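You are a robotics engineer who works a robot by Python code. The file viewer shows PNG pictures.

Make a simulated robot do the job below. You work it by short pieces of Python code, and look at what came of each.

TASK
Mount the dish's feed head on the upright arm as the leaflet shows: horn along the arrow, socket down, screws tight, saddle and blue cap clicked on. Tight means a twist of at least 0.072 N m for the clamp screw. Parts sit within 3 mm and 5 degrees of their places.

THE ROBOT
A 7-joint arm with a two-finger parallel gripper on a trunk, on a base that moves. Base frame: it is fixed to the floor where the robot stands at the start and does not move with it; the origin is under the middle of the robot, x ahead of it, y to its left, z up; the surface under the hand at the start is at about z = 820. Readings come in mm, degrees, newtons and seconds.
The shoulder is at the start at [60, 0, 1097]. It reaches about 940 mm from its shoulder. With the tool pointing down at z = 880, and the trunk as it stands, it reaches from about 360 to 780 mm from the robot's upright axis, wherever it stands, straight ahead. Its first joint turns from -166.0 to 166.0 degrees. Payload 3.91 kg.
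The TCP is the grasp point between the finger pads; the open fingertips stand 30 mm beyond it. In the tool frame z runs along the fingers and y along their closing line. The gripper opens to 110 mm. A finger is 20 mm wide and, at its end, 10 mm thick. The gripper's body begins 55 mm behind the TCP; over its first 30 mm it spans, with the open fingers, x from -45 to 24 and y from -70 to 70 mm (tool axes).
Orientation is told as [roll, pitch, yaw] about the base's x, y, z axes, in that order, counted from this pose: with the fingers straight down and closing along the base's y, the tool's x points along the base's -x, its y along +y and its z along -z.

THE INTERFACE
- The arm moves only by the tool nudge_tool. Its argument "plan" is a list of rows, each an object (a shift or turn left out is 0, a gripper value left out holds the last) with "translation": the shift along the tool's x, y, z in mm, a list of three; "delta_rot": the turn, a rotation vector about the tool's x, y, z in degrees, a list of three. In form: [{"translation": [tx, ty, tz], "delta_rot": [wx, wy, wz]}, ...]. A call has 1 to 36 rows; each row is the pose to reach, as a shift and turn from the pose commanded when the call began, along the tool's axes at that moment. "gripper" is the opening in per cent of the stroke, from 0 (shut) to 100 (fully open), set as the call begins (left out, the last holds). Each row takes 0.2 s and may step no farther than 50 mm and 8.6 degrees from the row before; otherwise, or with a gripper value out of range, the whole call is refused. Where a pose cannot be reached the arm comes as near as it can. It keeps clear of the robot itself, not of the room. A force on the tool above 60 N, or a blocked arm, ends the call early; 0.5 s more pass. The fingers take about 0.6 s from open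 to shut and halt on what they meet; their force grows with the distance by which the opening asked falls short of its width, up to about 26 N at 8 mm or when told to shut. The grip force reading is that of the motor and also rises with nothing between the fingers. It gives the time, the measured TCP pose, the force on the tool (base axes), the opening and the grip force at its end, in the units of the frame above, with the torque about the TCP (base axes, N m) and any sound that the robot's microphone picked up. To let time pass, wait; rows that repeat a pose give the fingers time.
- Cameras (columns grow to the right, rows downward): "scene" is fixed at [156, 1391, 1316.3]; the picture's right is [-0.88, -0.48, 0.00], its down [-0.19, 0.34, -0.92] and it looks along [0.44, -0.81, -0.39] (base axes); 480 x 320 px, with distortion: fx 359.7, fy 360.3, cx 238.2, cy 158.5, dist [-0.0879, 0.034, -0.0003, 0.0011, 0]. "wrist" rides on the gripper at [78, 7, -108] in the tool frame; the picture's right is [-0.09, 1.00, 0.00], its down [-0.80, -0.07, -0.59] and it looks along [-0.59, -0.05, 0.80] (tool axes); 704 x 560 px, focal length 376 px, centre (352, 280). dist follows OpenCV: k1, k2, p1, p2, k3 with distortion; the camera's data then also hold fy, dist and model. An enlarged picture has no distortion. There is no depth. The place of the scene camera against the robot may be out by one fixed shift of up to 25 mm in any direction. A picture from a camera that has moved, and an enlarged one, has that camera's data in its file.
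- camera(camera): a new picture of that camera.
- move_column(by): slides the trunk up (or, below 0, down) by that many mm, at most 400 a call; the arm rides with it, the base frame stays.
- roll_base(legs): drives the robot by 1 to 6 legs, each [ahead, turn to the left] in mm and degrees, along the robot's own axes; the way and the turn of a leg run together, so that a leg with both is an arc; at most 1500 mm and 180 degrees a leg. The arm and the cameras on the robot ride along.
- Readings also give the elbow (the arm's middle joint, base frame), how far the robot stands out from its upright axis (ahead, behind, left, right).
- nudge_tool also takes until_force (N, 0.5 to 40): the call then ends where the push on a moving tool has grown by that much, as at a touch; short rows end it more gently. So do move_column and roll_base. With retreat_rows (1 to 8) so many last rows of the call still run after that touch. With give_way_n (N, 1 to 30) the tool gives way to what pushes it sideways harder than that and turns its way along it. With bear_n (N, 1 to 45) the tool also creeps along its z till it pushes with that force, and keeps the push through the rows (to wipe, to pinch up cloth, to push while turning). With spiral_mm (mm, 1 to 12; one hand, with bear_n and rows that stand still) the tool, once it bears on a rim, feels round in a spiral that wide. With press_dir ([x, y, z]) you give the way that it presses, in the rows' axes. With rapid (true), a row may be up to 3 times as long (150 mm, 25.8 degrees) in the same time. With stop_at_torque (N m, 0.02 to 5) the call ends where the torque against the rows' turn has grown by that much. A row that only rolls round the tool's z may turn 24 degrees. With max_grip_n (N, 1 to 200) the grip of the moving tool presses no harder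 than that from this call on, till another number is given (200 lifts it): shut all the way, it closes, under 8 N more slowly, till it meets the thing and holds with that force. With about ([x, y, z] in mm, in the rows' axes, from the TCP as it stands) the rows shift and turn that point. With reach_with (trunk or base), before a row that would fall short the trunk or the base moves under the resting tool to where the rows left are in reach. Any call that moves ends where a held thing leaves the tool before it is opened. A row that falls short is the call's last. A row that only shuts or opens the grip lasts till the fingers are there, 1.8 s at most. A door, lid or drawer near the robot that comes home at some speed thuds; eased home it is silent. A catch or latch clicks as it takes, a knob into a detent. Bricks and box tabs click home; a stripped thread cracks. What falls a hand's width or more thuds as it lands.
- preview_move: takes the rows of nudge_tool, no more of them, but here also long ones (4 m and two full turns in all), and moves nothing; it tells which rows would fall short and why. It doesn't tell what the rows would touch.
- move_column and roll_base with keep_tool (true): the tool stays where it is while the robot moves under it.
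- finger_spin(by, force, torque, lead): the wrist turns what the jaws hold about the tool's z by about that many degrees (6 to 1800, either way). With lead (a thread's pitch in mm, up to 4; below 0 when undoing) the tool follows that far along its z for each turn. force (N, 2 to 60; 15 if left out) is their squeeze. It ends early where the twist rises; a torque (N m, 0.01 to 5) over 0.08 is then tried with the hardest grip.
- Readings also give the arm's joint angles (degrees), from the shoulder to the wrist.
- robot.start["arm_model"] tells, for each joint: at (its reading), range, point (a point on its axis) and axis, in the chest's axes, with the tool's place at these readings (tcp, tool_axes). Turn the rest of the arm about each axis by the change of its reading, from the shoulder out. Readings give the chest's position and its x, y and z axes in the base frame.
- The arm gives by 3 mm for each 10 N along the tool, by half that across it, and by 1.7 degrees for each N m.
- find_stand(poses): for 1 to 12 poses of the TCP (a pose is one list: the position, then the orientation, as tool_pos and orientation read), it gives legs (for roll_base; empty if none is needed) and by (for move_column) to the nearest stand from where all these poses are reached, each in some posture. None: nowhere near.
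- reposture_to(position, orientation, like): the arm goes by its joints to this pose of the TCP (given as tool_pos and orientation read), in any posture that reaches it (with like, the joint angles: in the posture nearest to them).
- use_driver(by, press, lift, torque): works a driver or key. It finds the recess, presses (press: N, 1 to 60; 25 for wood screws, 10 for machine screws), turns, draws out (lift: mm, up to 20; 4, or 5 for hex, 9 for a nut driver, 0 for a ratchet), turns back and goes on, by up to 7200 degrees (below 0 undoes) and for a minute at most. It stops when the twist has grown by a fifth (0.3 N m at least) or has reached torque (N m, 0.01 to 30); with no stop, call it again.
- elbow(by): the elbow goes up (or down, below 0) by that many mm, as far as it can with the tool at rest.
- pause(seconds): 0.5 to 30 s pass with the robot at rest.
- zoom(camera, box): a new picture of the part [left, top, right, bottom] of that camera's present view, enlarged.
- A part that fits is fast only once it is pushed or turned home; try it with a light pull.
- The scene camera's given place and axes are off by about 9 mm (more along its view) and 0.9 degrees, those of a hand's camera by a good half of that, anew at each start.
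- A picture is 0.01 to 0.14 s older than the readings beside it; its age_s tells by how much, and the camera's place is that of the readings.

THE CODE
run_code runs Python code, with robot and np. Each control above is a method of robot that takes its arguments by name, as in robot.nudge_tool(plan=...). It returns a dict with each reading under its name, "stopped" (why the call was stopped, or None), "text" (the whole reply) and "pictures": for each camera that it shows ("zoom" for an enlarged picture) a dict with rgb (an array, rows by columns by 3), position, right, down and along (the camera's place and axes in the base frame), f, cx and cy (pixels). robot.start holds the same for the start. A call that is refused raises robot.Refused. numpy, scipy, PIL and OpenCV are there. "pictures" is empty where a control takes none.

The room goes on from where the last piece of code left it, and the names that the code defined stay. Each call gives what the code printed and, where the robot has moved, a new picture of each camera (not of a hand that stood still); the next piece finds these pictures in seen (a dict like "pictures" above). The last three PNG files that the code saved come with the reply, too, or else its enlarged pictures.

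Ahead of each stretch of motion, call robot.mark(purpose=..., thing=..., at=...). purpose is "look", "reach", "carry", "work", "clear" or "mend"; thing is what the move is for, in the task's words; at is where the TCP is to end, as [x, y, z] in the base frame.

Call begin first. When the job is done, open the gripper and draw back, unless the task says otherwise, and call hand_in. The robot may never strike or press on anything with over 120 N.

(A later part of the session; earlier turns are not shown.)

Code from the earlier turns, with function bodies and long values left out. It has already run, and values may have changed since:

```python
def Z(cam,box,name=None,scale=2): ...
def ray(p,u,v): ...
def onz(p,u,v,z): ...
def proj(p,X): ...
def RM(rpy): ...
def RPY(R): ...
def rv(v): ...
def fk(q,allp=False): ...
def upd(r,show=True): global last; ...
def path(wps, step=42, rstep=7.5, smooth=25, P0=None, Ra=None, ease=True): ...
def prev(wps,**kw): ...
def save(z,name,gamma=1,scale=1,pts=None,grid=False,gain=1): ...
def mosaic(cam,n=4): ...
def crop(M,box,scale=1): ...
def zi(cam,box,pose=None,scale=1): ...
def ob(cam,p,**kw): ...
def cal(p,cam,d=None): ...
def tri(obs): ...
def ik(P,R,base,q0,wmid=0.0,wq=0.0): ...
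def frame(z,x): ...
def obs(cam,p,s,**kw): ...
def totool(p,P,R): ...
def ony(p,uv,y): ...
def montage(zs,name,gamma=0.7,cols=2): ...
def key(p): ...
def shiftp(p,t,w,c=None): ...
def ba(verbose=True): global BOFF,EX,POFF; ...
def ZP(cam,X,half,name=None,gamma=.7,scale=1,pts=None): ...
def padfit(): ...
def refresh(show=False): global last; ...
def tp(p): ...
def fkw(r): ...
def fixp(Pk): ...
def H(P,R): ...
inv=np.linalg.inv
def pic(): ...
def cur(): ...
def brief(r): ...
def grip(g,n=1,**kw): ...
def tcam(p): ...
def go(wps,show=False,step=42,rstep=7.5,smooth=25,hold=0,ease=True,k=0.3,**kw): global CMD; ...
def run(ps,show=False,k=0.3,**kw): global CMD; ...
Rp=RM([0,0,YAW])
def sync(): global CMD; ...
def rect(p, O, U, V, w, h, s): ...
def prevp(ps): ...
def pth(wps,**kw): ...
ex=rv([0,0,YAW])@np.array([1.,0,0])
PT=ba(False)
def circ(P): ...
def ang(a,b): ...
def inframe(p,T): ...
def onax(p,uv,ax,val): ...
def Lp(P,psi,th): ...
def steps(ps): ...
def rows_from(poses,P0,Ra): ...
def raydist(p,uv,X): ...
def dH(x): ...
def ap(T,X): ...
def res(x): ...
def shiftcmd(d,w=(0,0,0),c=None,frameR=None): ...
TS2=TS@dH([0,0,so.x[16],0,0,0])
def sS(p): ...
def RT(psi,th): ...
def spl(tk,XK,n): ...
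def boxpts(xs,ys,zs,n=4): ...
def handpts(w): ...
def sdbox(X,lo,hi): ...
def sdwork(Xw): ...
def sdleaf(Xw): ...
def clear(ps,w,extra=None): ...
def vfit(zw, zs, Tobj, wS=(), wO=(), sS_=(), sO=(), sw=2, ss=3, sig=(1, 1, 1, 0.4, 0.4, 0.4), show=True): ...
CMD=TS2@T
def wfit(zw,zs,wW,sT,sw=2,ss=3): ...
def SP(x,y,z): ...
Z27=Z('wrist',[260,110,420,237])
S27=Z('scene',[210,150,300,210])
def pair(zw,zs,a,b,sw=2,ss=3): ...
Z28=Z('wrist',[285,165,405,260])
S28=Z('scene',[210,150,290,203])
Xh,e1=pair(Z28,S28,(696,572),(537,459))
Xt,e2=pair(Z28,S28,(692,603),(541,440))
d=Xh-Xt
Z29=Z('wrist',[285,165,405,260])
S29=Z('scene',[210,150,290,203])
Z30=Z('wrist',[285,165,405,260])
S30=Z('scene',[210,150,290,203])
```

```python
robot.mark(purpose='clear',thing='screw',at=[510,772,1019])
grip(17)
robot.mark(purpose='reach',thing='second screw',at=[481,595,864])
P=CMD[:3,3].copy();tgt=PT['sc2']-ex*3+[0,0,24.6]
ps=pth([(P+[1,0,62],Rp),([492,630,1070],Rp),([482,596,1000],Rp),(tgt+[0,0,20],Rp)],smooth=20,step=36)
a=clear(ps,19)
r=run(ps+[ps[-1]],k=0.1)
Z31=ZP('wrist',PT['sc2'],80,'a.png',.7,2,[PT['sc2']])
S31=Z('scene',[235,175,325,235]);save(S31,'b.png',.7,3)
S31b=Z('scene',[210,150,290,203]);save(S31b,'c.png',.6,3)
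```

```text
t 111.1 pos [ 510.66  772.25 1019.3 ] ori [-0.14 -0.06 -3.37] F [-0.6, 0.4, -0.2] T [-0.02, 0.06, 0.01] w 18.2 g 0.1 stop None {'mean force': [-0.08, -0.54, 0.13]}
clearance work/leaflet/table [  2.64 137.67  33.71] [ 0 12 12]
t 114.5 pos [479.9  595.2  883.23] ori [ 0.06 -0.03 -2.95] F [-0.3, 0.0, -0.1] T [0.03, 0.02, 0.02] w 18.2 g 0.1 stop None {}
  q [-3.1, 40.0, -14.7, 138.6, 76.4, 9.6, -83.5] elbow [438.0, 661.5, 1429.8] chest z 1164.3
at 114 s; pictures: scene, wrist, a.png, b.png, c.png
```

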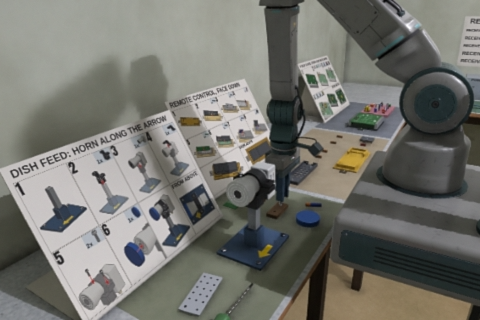

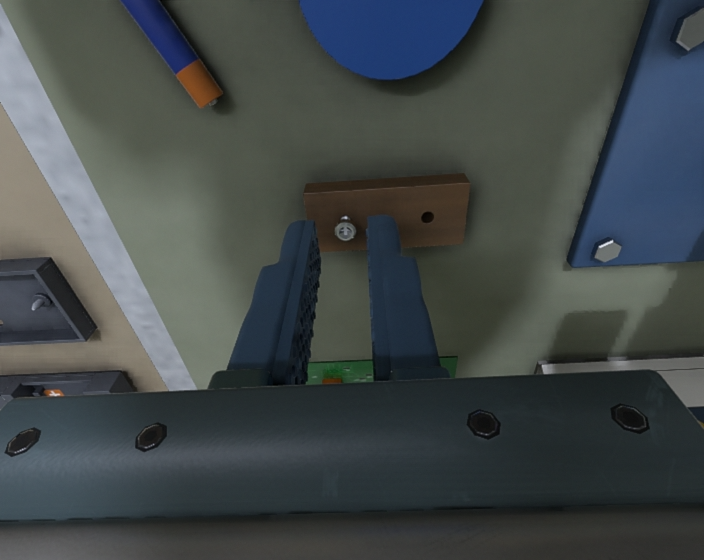

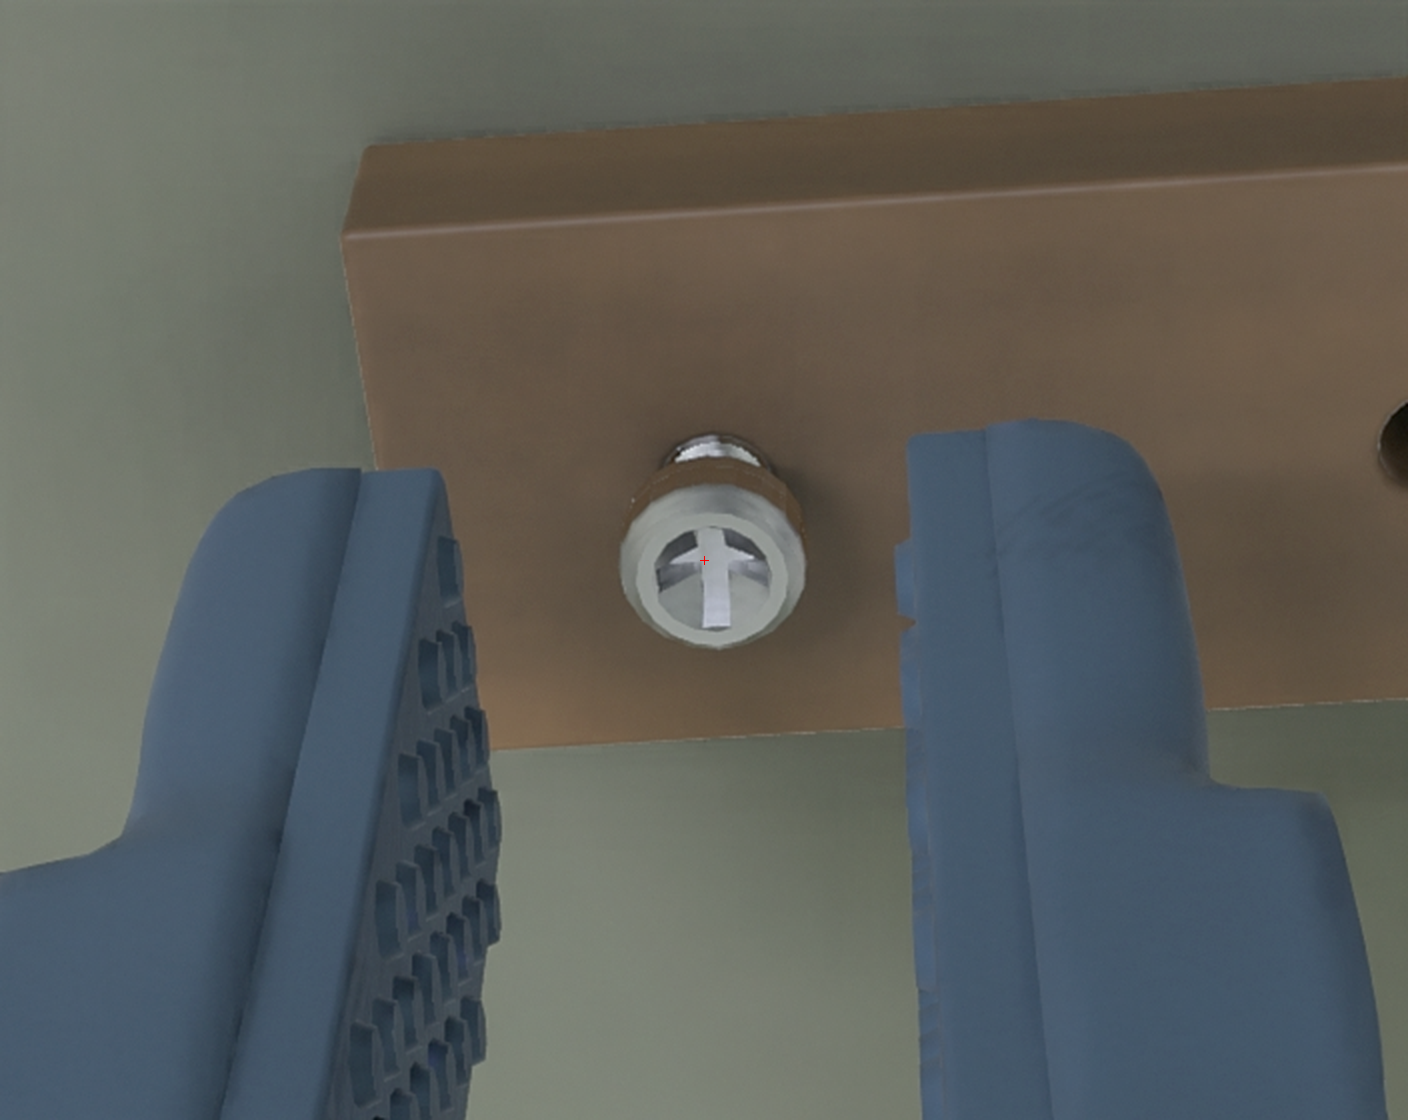

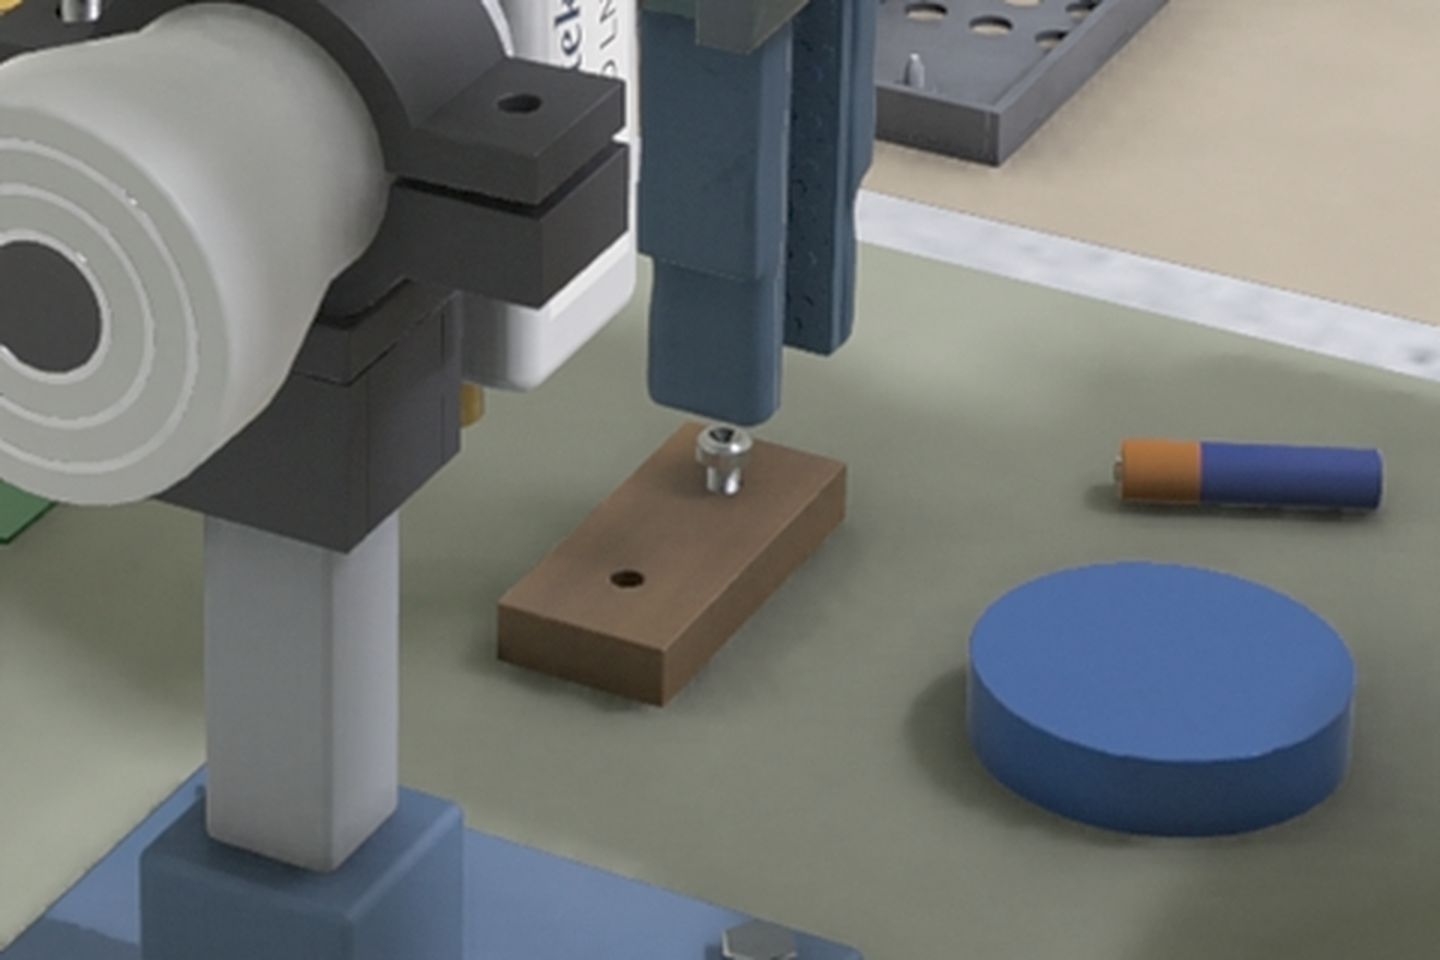

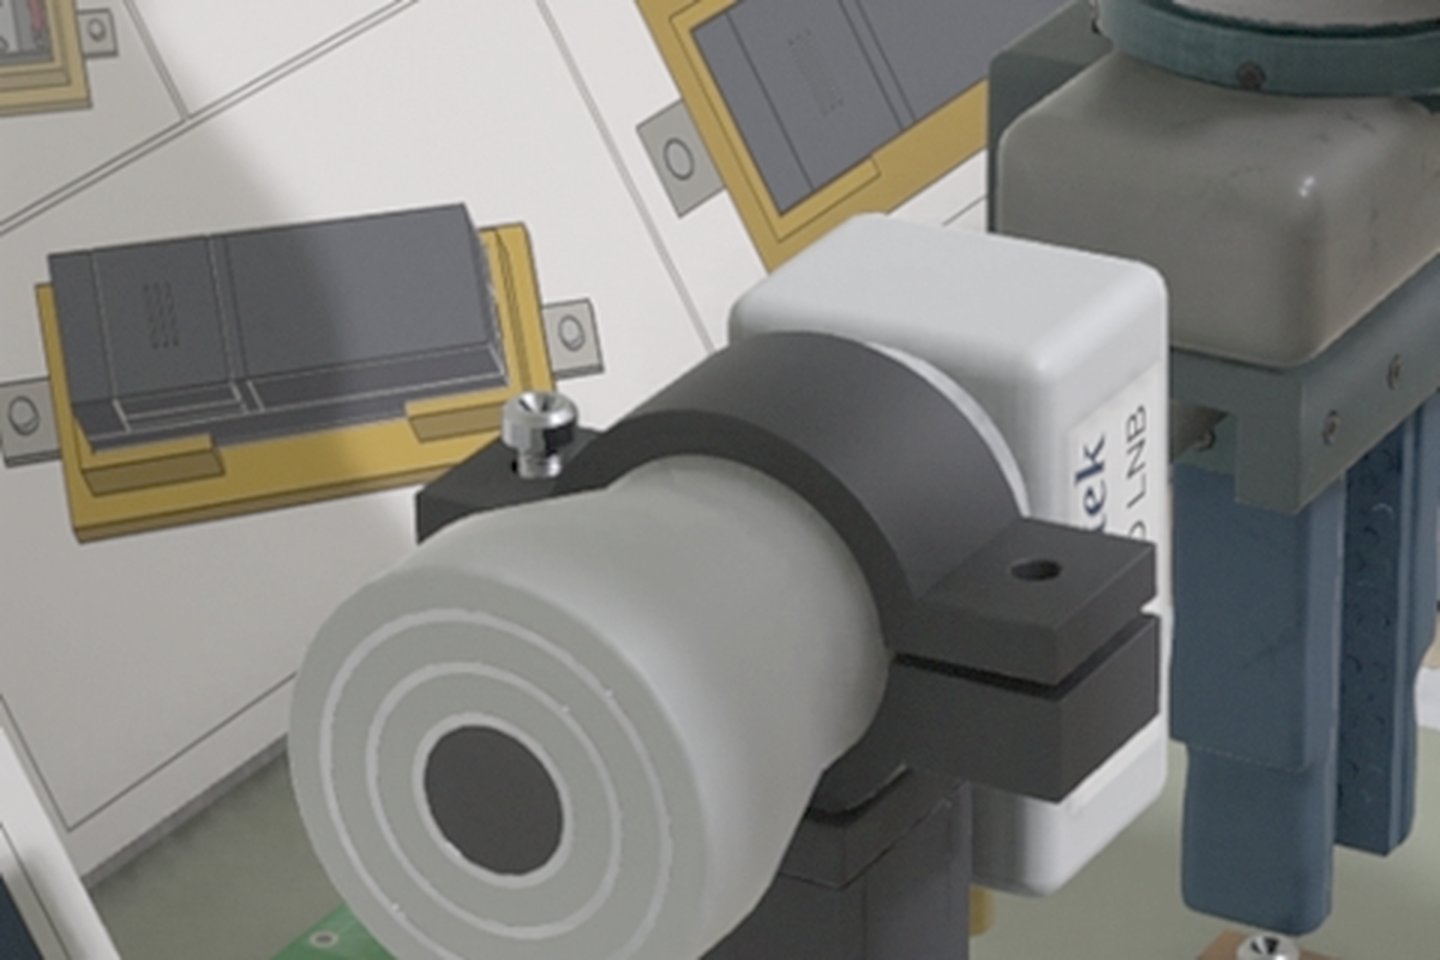

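```python
T=wfit(Z31,S31,[(PT['sc2'],(714,580))],[((9.8,-9.9,30),(830,356)),((9.8,9.9,30),(780,412))])
tgt=PT['sc2']-ex*3.2+[0,0,24.6];d=tgt-T[:3,3];print(d)
r=go([(CMD[:3,3]+d*[.8,.8,1],CMD[:3,:3].copy())],step=6,until_force=3,hold=2,k=0)
Z32=Z('wrist',[260,170,420,297]);save(Z32,'a.png',.7,2)
S32=Z('scene',[235,175,325,235]);save(S32,'b.png',.7,3)
```

```text
cost 1.6 true [479.01 594.87 882.98] [ 0.03 -0.01 -2.94] cmd [480.28 595.09 883.66]
[  1.11   0.21 -19.27]
t 116.1 pos [481.89 595.58 863.43] ori [-0.05 -0.09 -3.03] F [0.9, -0.2, -0.1] T [-0.01, 0.01, -0.03] w 18.2 g 0.1 stop None {'mean force': [0.15, 0.17, 0.4]}
  q [6.4, 42.4, -4.2, 137.5, 87.6, 2.8, -96.1] elbow [446.1, 619.6, 1417.4] chest z 1162.2
at 116 s; pictures: scene, wrist, a.png, b.png
```

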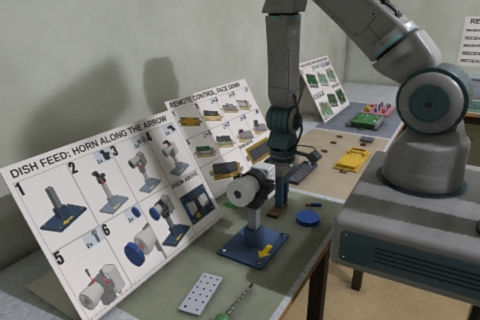

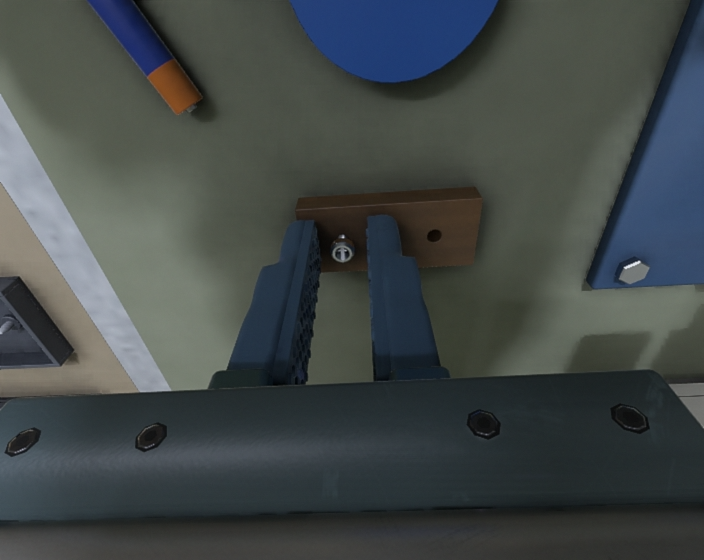

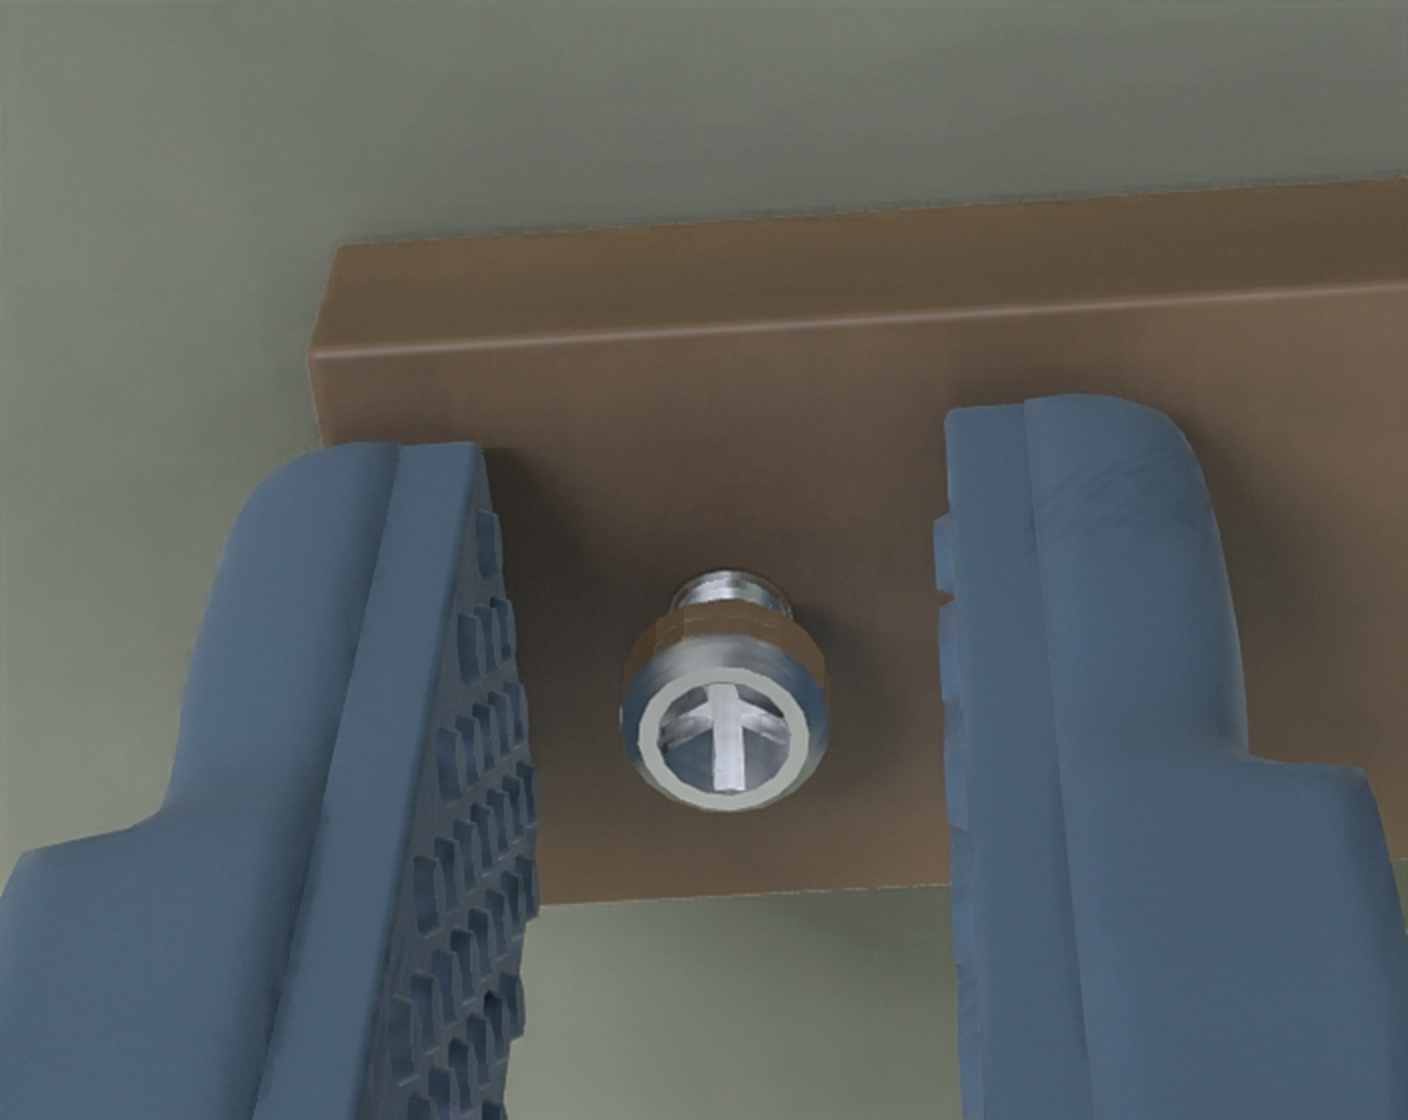

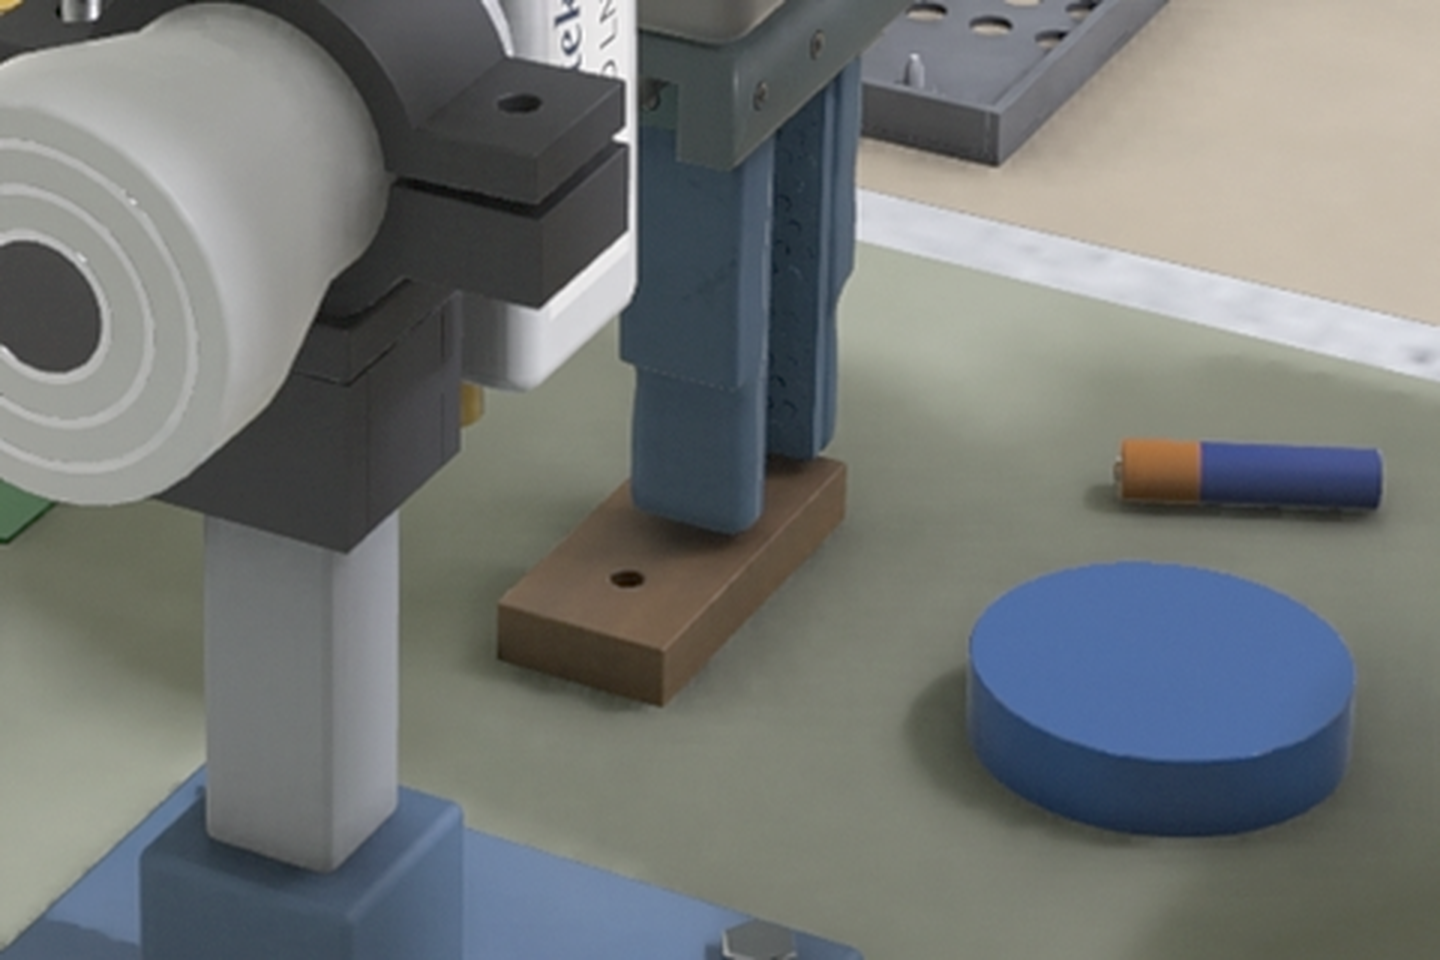

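```python
T=wfit(Z32,S32,[(PT['sc2'],(724,739))],[((9.8,-9.9,30),(814,462)),((9.8,9.9,30),(763,519))])
hd=ap(inv(T),PT['sc2']);print('head top in tool',hd)
if hd[2]<25.8 and abs(hd[1])<.8:
    r=grip(0)
    Z33=Z('wrist',[260,170,420,297]);save(Z33,'c.png',.7,1)
    if 7<r['width']<10:
        robot.mark(purpose='carry',thing='second screw',at=[float(v) for v in SP(-35,0,42).round()])
        P=CMD[:3,3].copy();Rm=CMD[:3,:3].copy()
        ps=[(P+[0,0,z],Rm) for z in(3,8,15,30)]
        ps+=path([([478,615,1065],Rp),(SP(-33,-30,92),Rp),(SP(-33+hd[0],0.5,64),Rp)],P0=ps[-1][0],Ra=Rm,smooth=25,step=36)
        a=clear(ps,8,np.array([[-2,0,46.]]))
        if 'every row' in prevp(ps+[(SP(-35.5,.5,40),Rp)])['text']:
            r=run(ps+[ps[-1]]*2,k=0)
            Z34=Z('wrist',[275,160,415,271]);save(Z34,'a.png',.6,2)
            S34=Z('scene',[220,150,300,203]);save(S34,'b.png',.6,3)
```

```text
cost 1.5 true [481.25 595.44 862.96] [-0.07 -0.09 -3.03] cmd [481.17 595.26 864.39]
head top in tool [-2.06 -0.4  23.86]
t 116.8 pos [479.99 595.15 863.43] ori [-0.05 -0.02 -2.85] F [-0.1, 0.0, 0.0] T [0.01, -0.01, 0.04] w 8.4 g 17.4 stop None {'mean force': [-0.12, -0.48, 0.14]}
clearance work/leaflet/table [ 10.4  131.77   1.39] [14  0  0]
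16 every row is in reach
t 120.4 pos [ 437.52  775.78 1041.25] ori [-0.06 -0.1  -3.02] F [-0.3, 0.5, -0.3] T [0.03, 0.0, 0.01] w 8.2 g 17.5 stop None {'mean force': [0.33, 0.59, -0.42]}
  q [-81.9, 16.1, -62.8, 142.9, 27.2, 32.5, -2.4] elbow [220.6, 779.5, 1523.7] chest z 1162.2
at 120 s; pictures: scene, wrist, c.png, a.png, b.png
```

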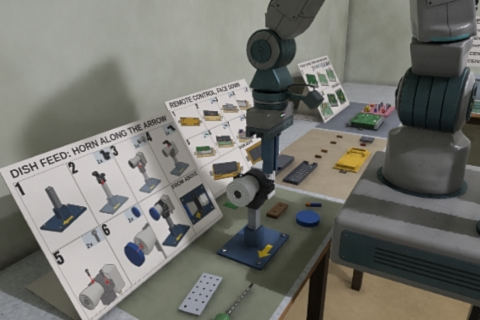

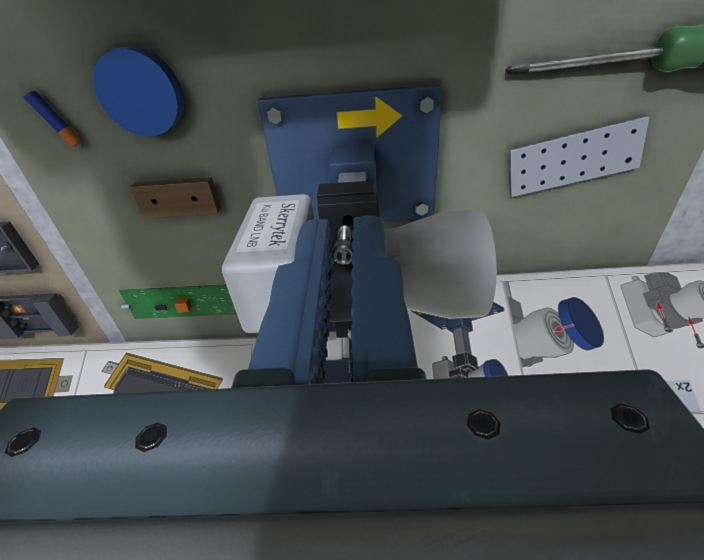

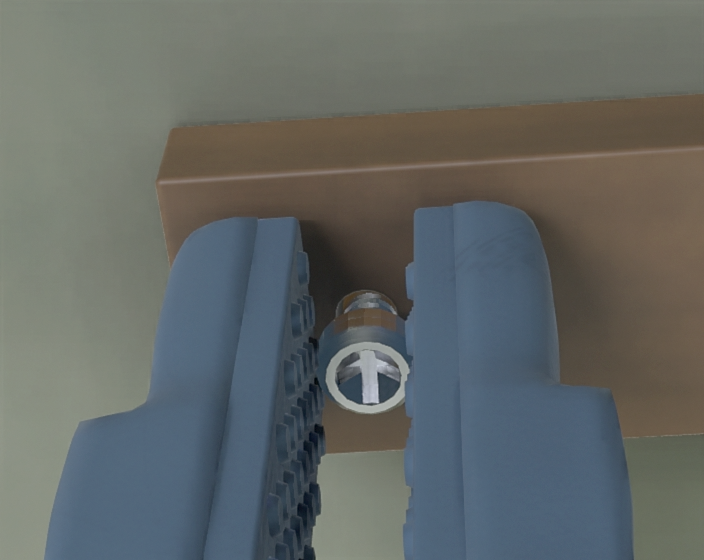

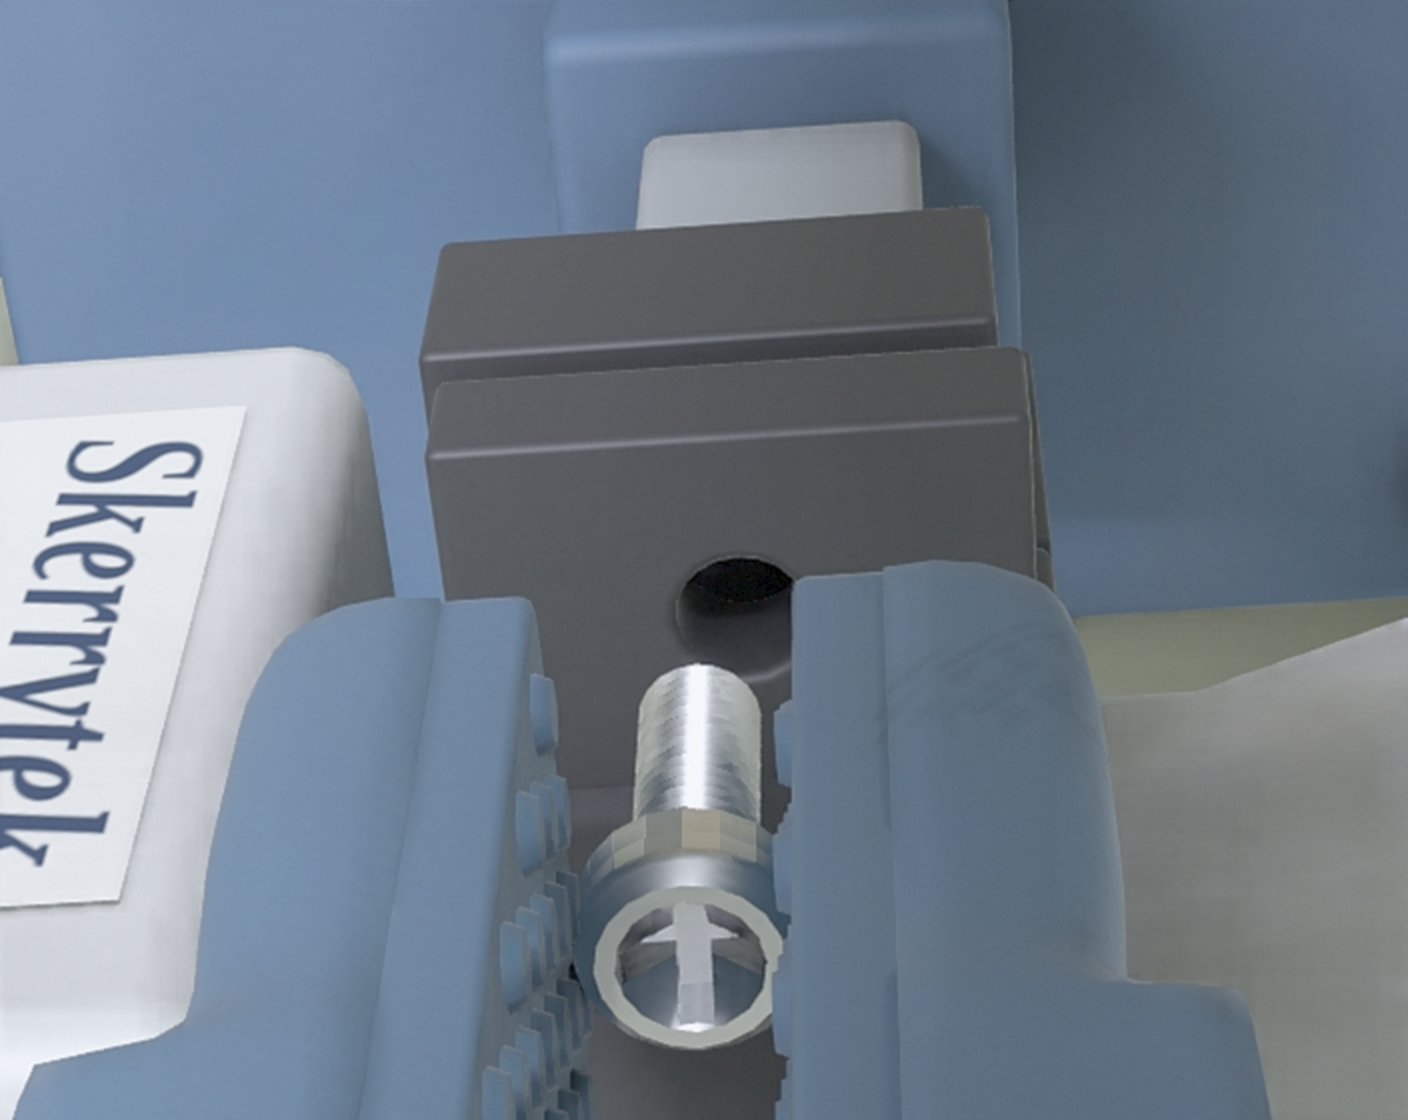

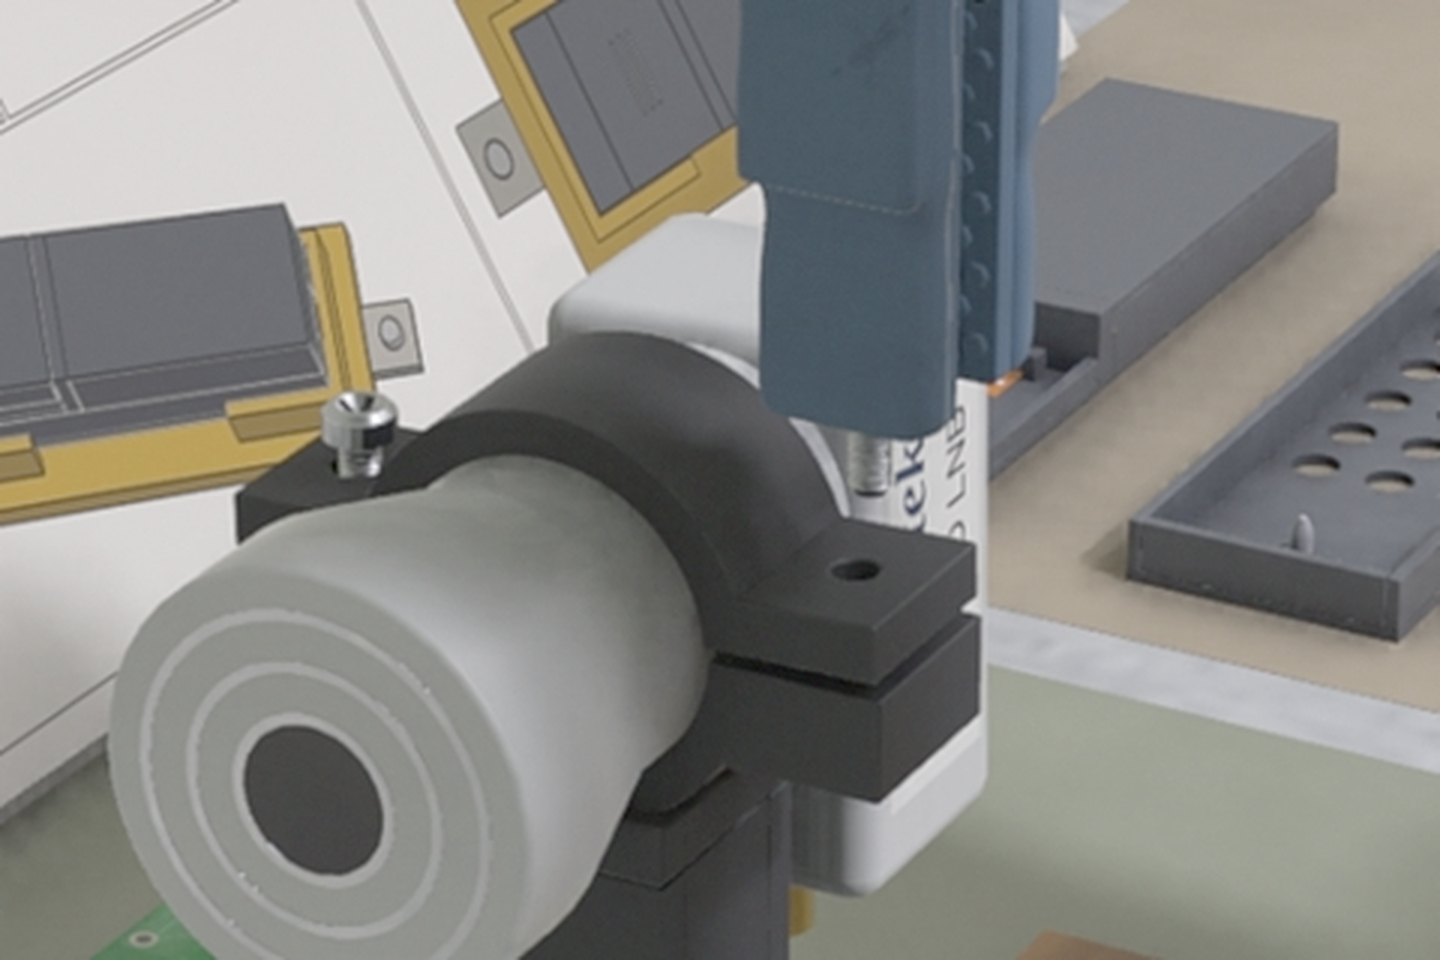

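```python
Xh,e1=pair(Z34,S34,(740,619),(856,569));Xt,e2=pair(Z34,S34,(699,722),(870,487));print(Xh,Xt,Xt-Xh,e1,e2)
cw=inframe(cal(Z34,'w'),TS2)
print('saddle end',(onz(cw,210,179.5,Xh[2]-8.7)+onz(cw,498,160,Xh[2]-8.7))/2,'clamp end',(onz(cw,212.5,228.5,Xh[2])+onz(cw,515.5,208.5,Xh[2]))/2)
print('tip in tool',ap(inv(H(*tp(Z34)))@TS2,Xt),'head',onz(tcam(Z34),691/2,967/2,24))
d=Xh-Xt
r=go([shiftcmd([d[0]*.9,d[1]*.9,d[2]*.4]),shiftcmd([d[0]*.9,d[1]*.9,d[2]+2.8])],step=3,smooth=0,hold=2,k=0)
Z35=Z('wrist',[275,160,415,271]);save(Z35,'a.png',.6,2)
S35=Z('scene',[220,150,300,203]);save(S35,'b.png',.6,3)
```

```text
[-32.99   1.77   9.92] [-33.68   0.21  19.68] [-0.69 -1.56  9.76] [-0.04  0.27 -0.04] [-0.06  0.42 -0.06]
saddle end [-41.98   0.96   1.22] clamp end [-41.37   1.95   9.92]
tip in tool [-2.7  -0.15 42.9 ] head [-3.03  0.04 24.  ]
t 121.8 pos [ 441.01  777.11 1034.6 ] ori [ 0.02 -0.08 -2.89] F [0.0, -0.5, 1.0] T [-0.02, 0.01, -0.01] w 8.2 g 17.6 stop None {'mean force': [0.06, -0.29, -0.04]}
  q [-79.4, 17.4, -60.3, 142.8, 29.5, 31.8, -4.4] elbow [226.7, 788.2, 1520.2] chest z 1162.2
at 122 s; pictures: scene, wrist, a.png, b.png
```

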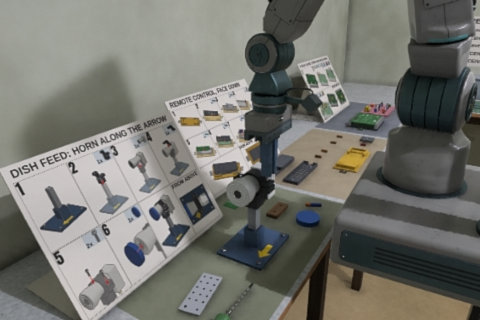

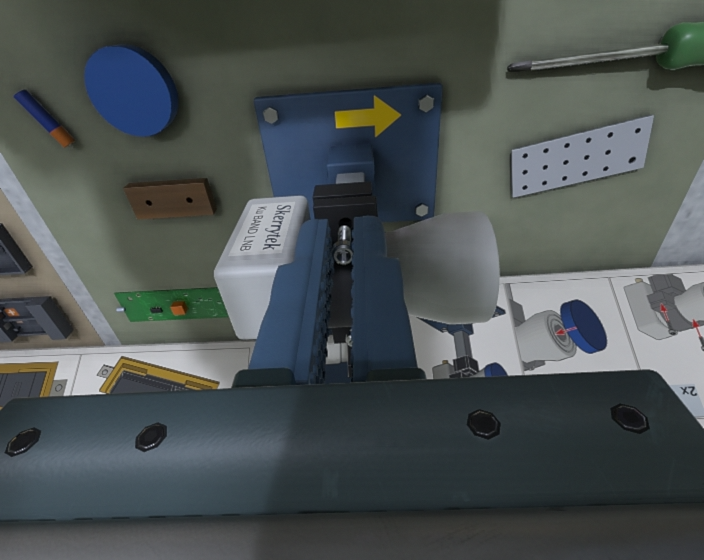

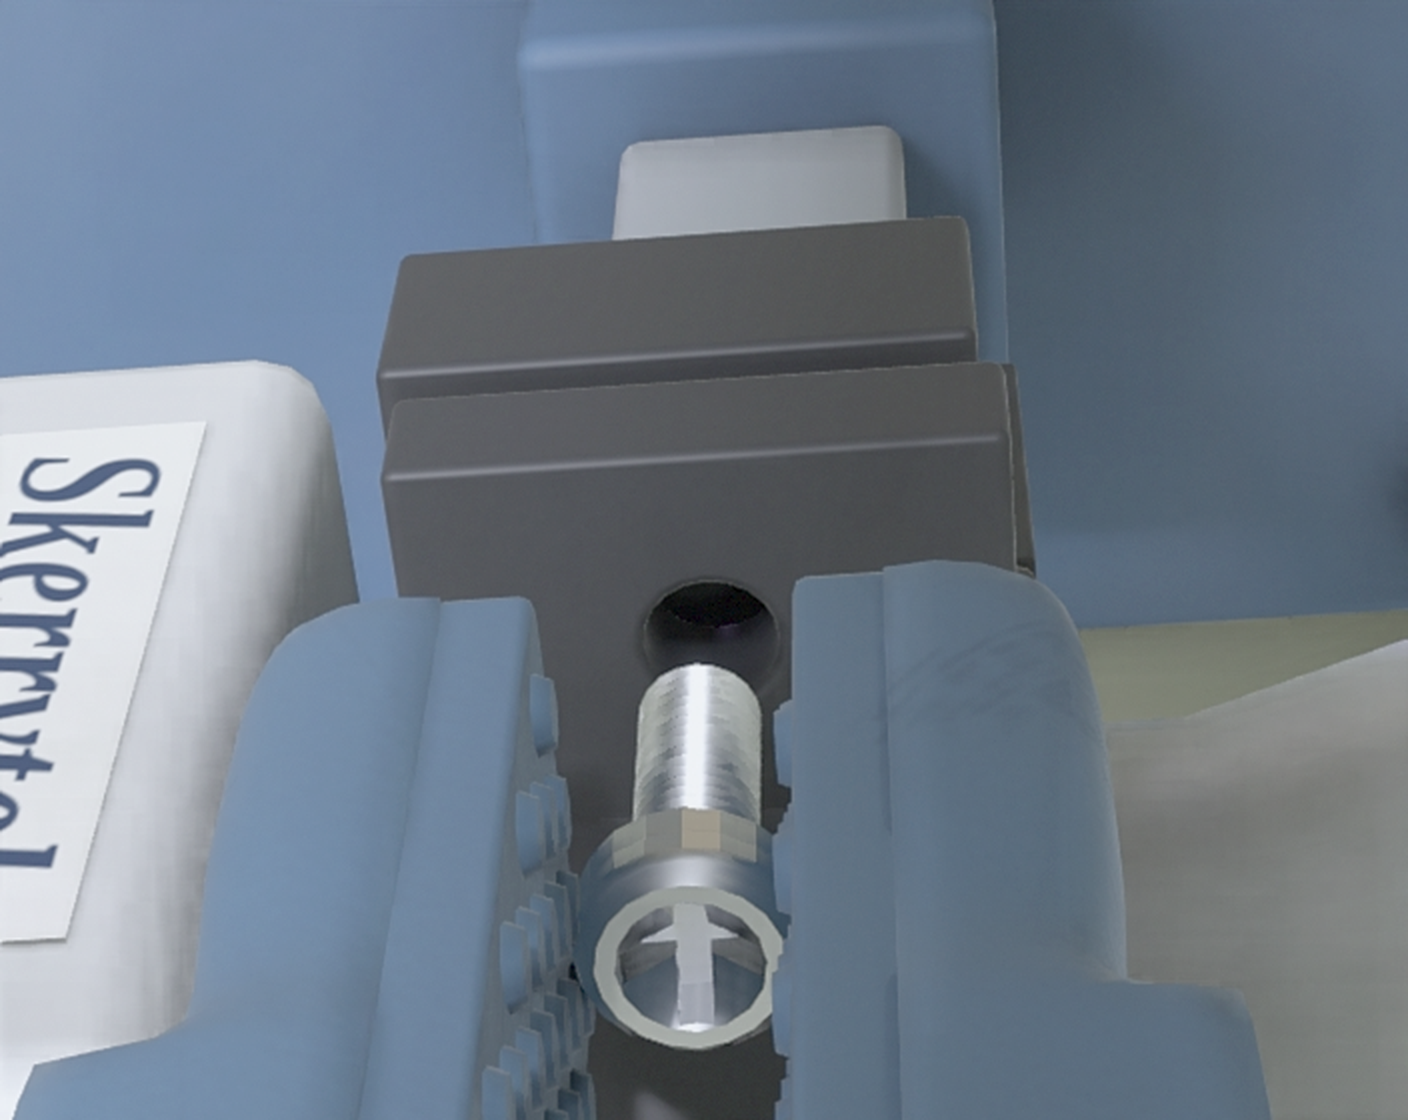

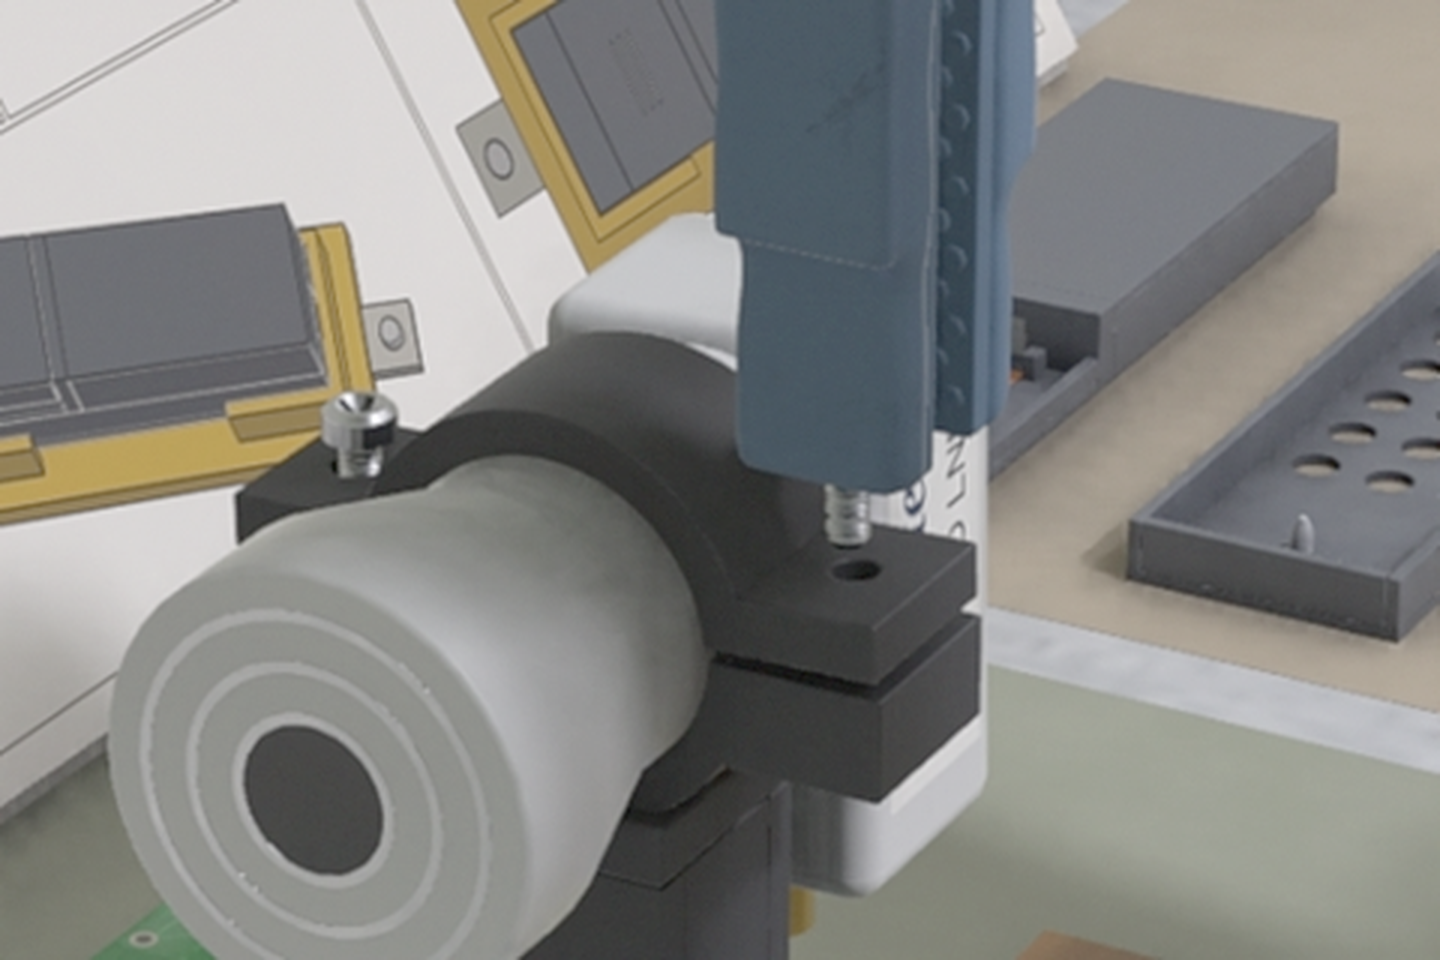

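```python
Xh,e1=pair(Z35,S35,(711,642),(856,569));Xt,e2=pair(Z35,S35,(699,722),(848,538));print(Xh,Xt,Xt-Xh,e1,e2)
d=Xh-Xt
r=run([shiftcmd([d[0]*.85,d[1]*.85,d[2]+1.6])]*2,k=0)
Z36=Z('wrist',[275,160,415,271]);save(Z36,'a.png',.6,2)
S36=Z('scene',[220,150,300,203]);save(S36,'b.png',.6,3)
```

```text
[-32.89   2.4   10.41] [-31.31   1.78  13.79] [ 1.59 -0.62  3.38] [-0.1   0.69 -0.1 ] [-0.13  0.93 -0.14]
t 122.3 pos [ 438.59  777.19 1032.91] ori [-0.07  0.07 -3.01] F [-0.6, -0.2, -0.2] T [-0.02, -0.03, -0.02] w 8.2 g 17.2 stop None {}
  q [-79.1, 17.6, -59.8, 143.1, 30.0, 31.4, -4.7] elbow [226.9, 784.9, 1518.8] chest z 1162.2
at 122 s; pictures: scene, wrist, a.png, b.png
```

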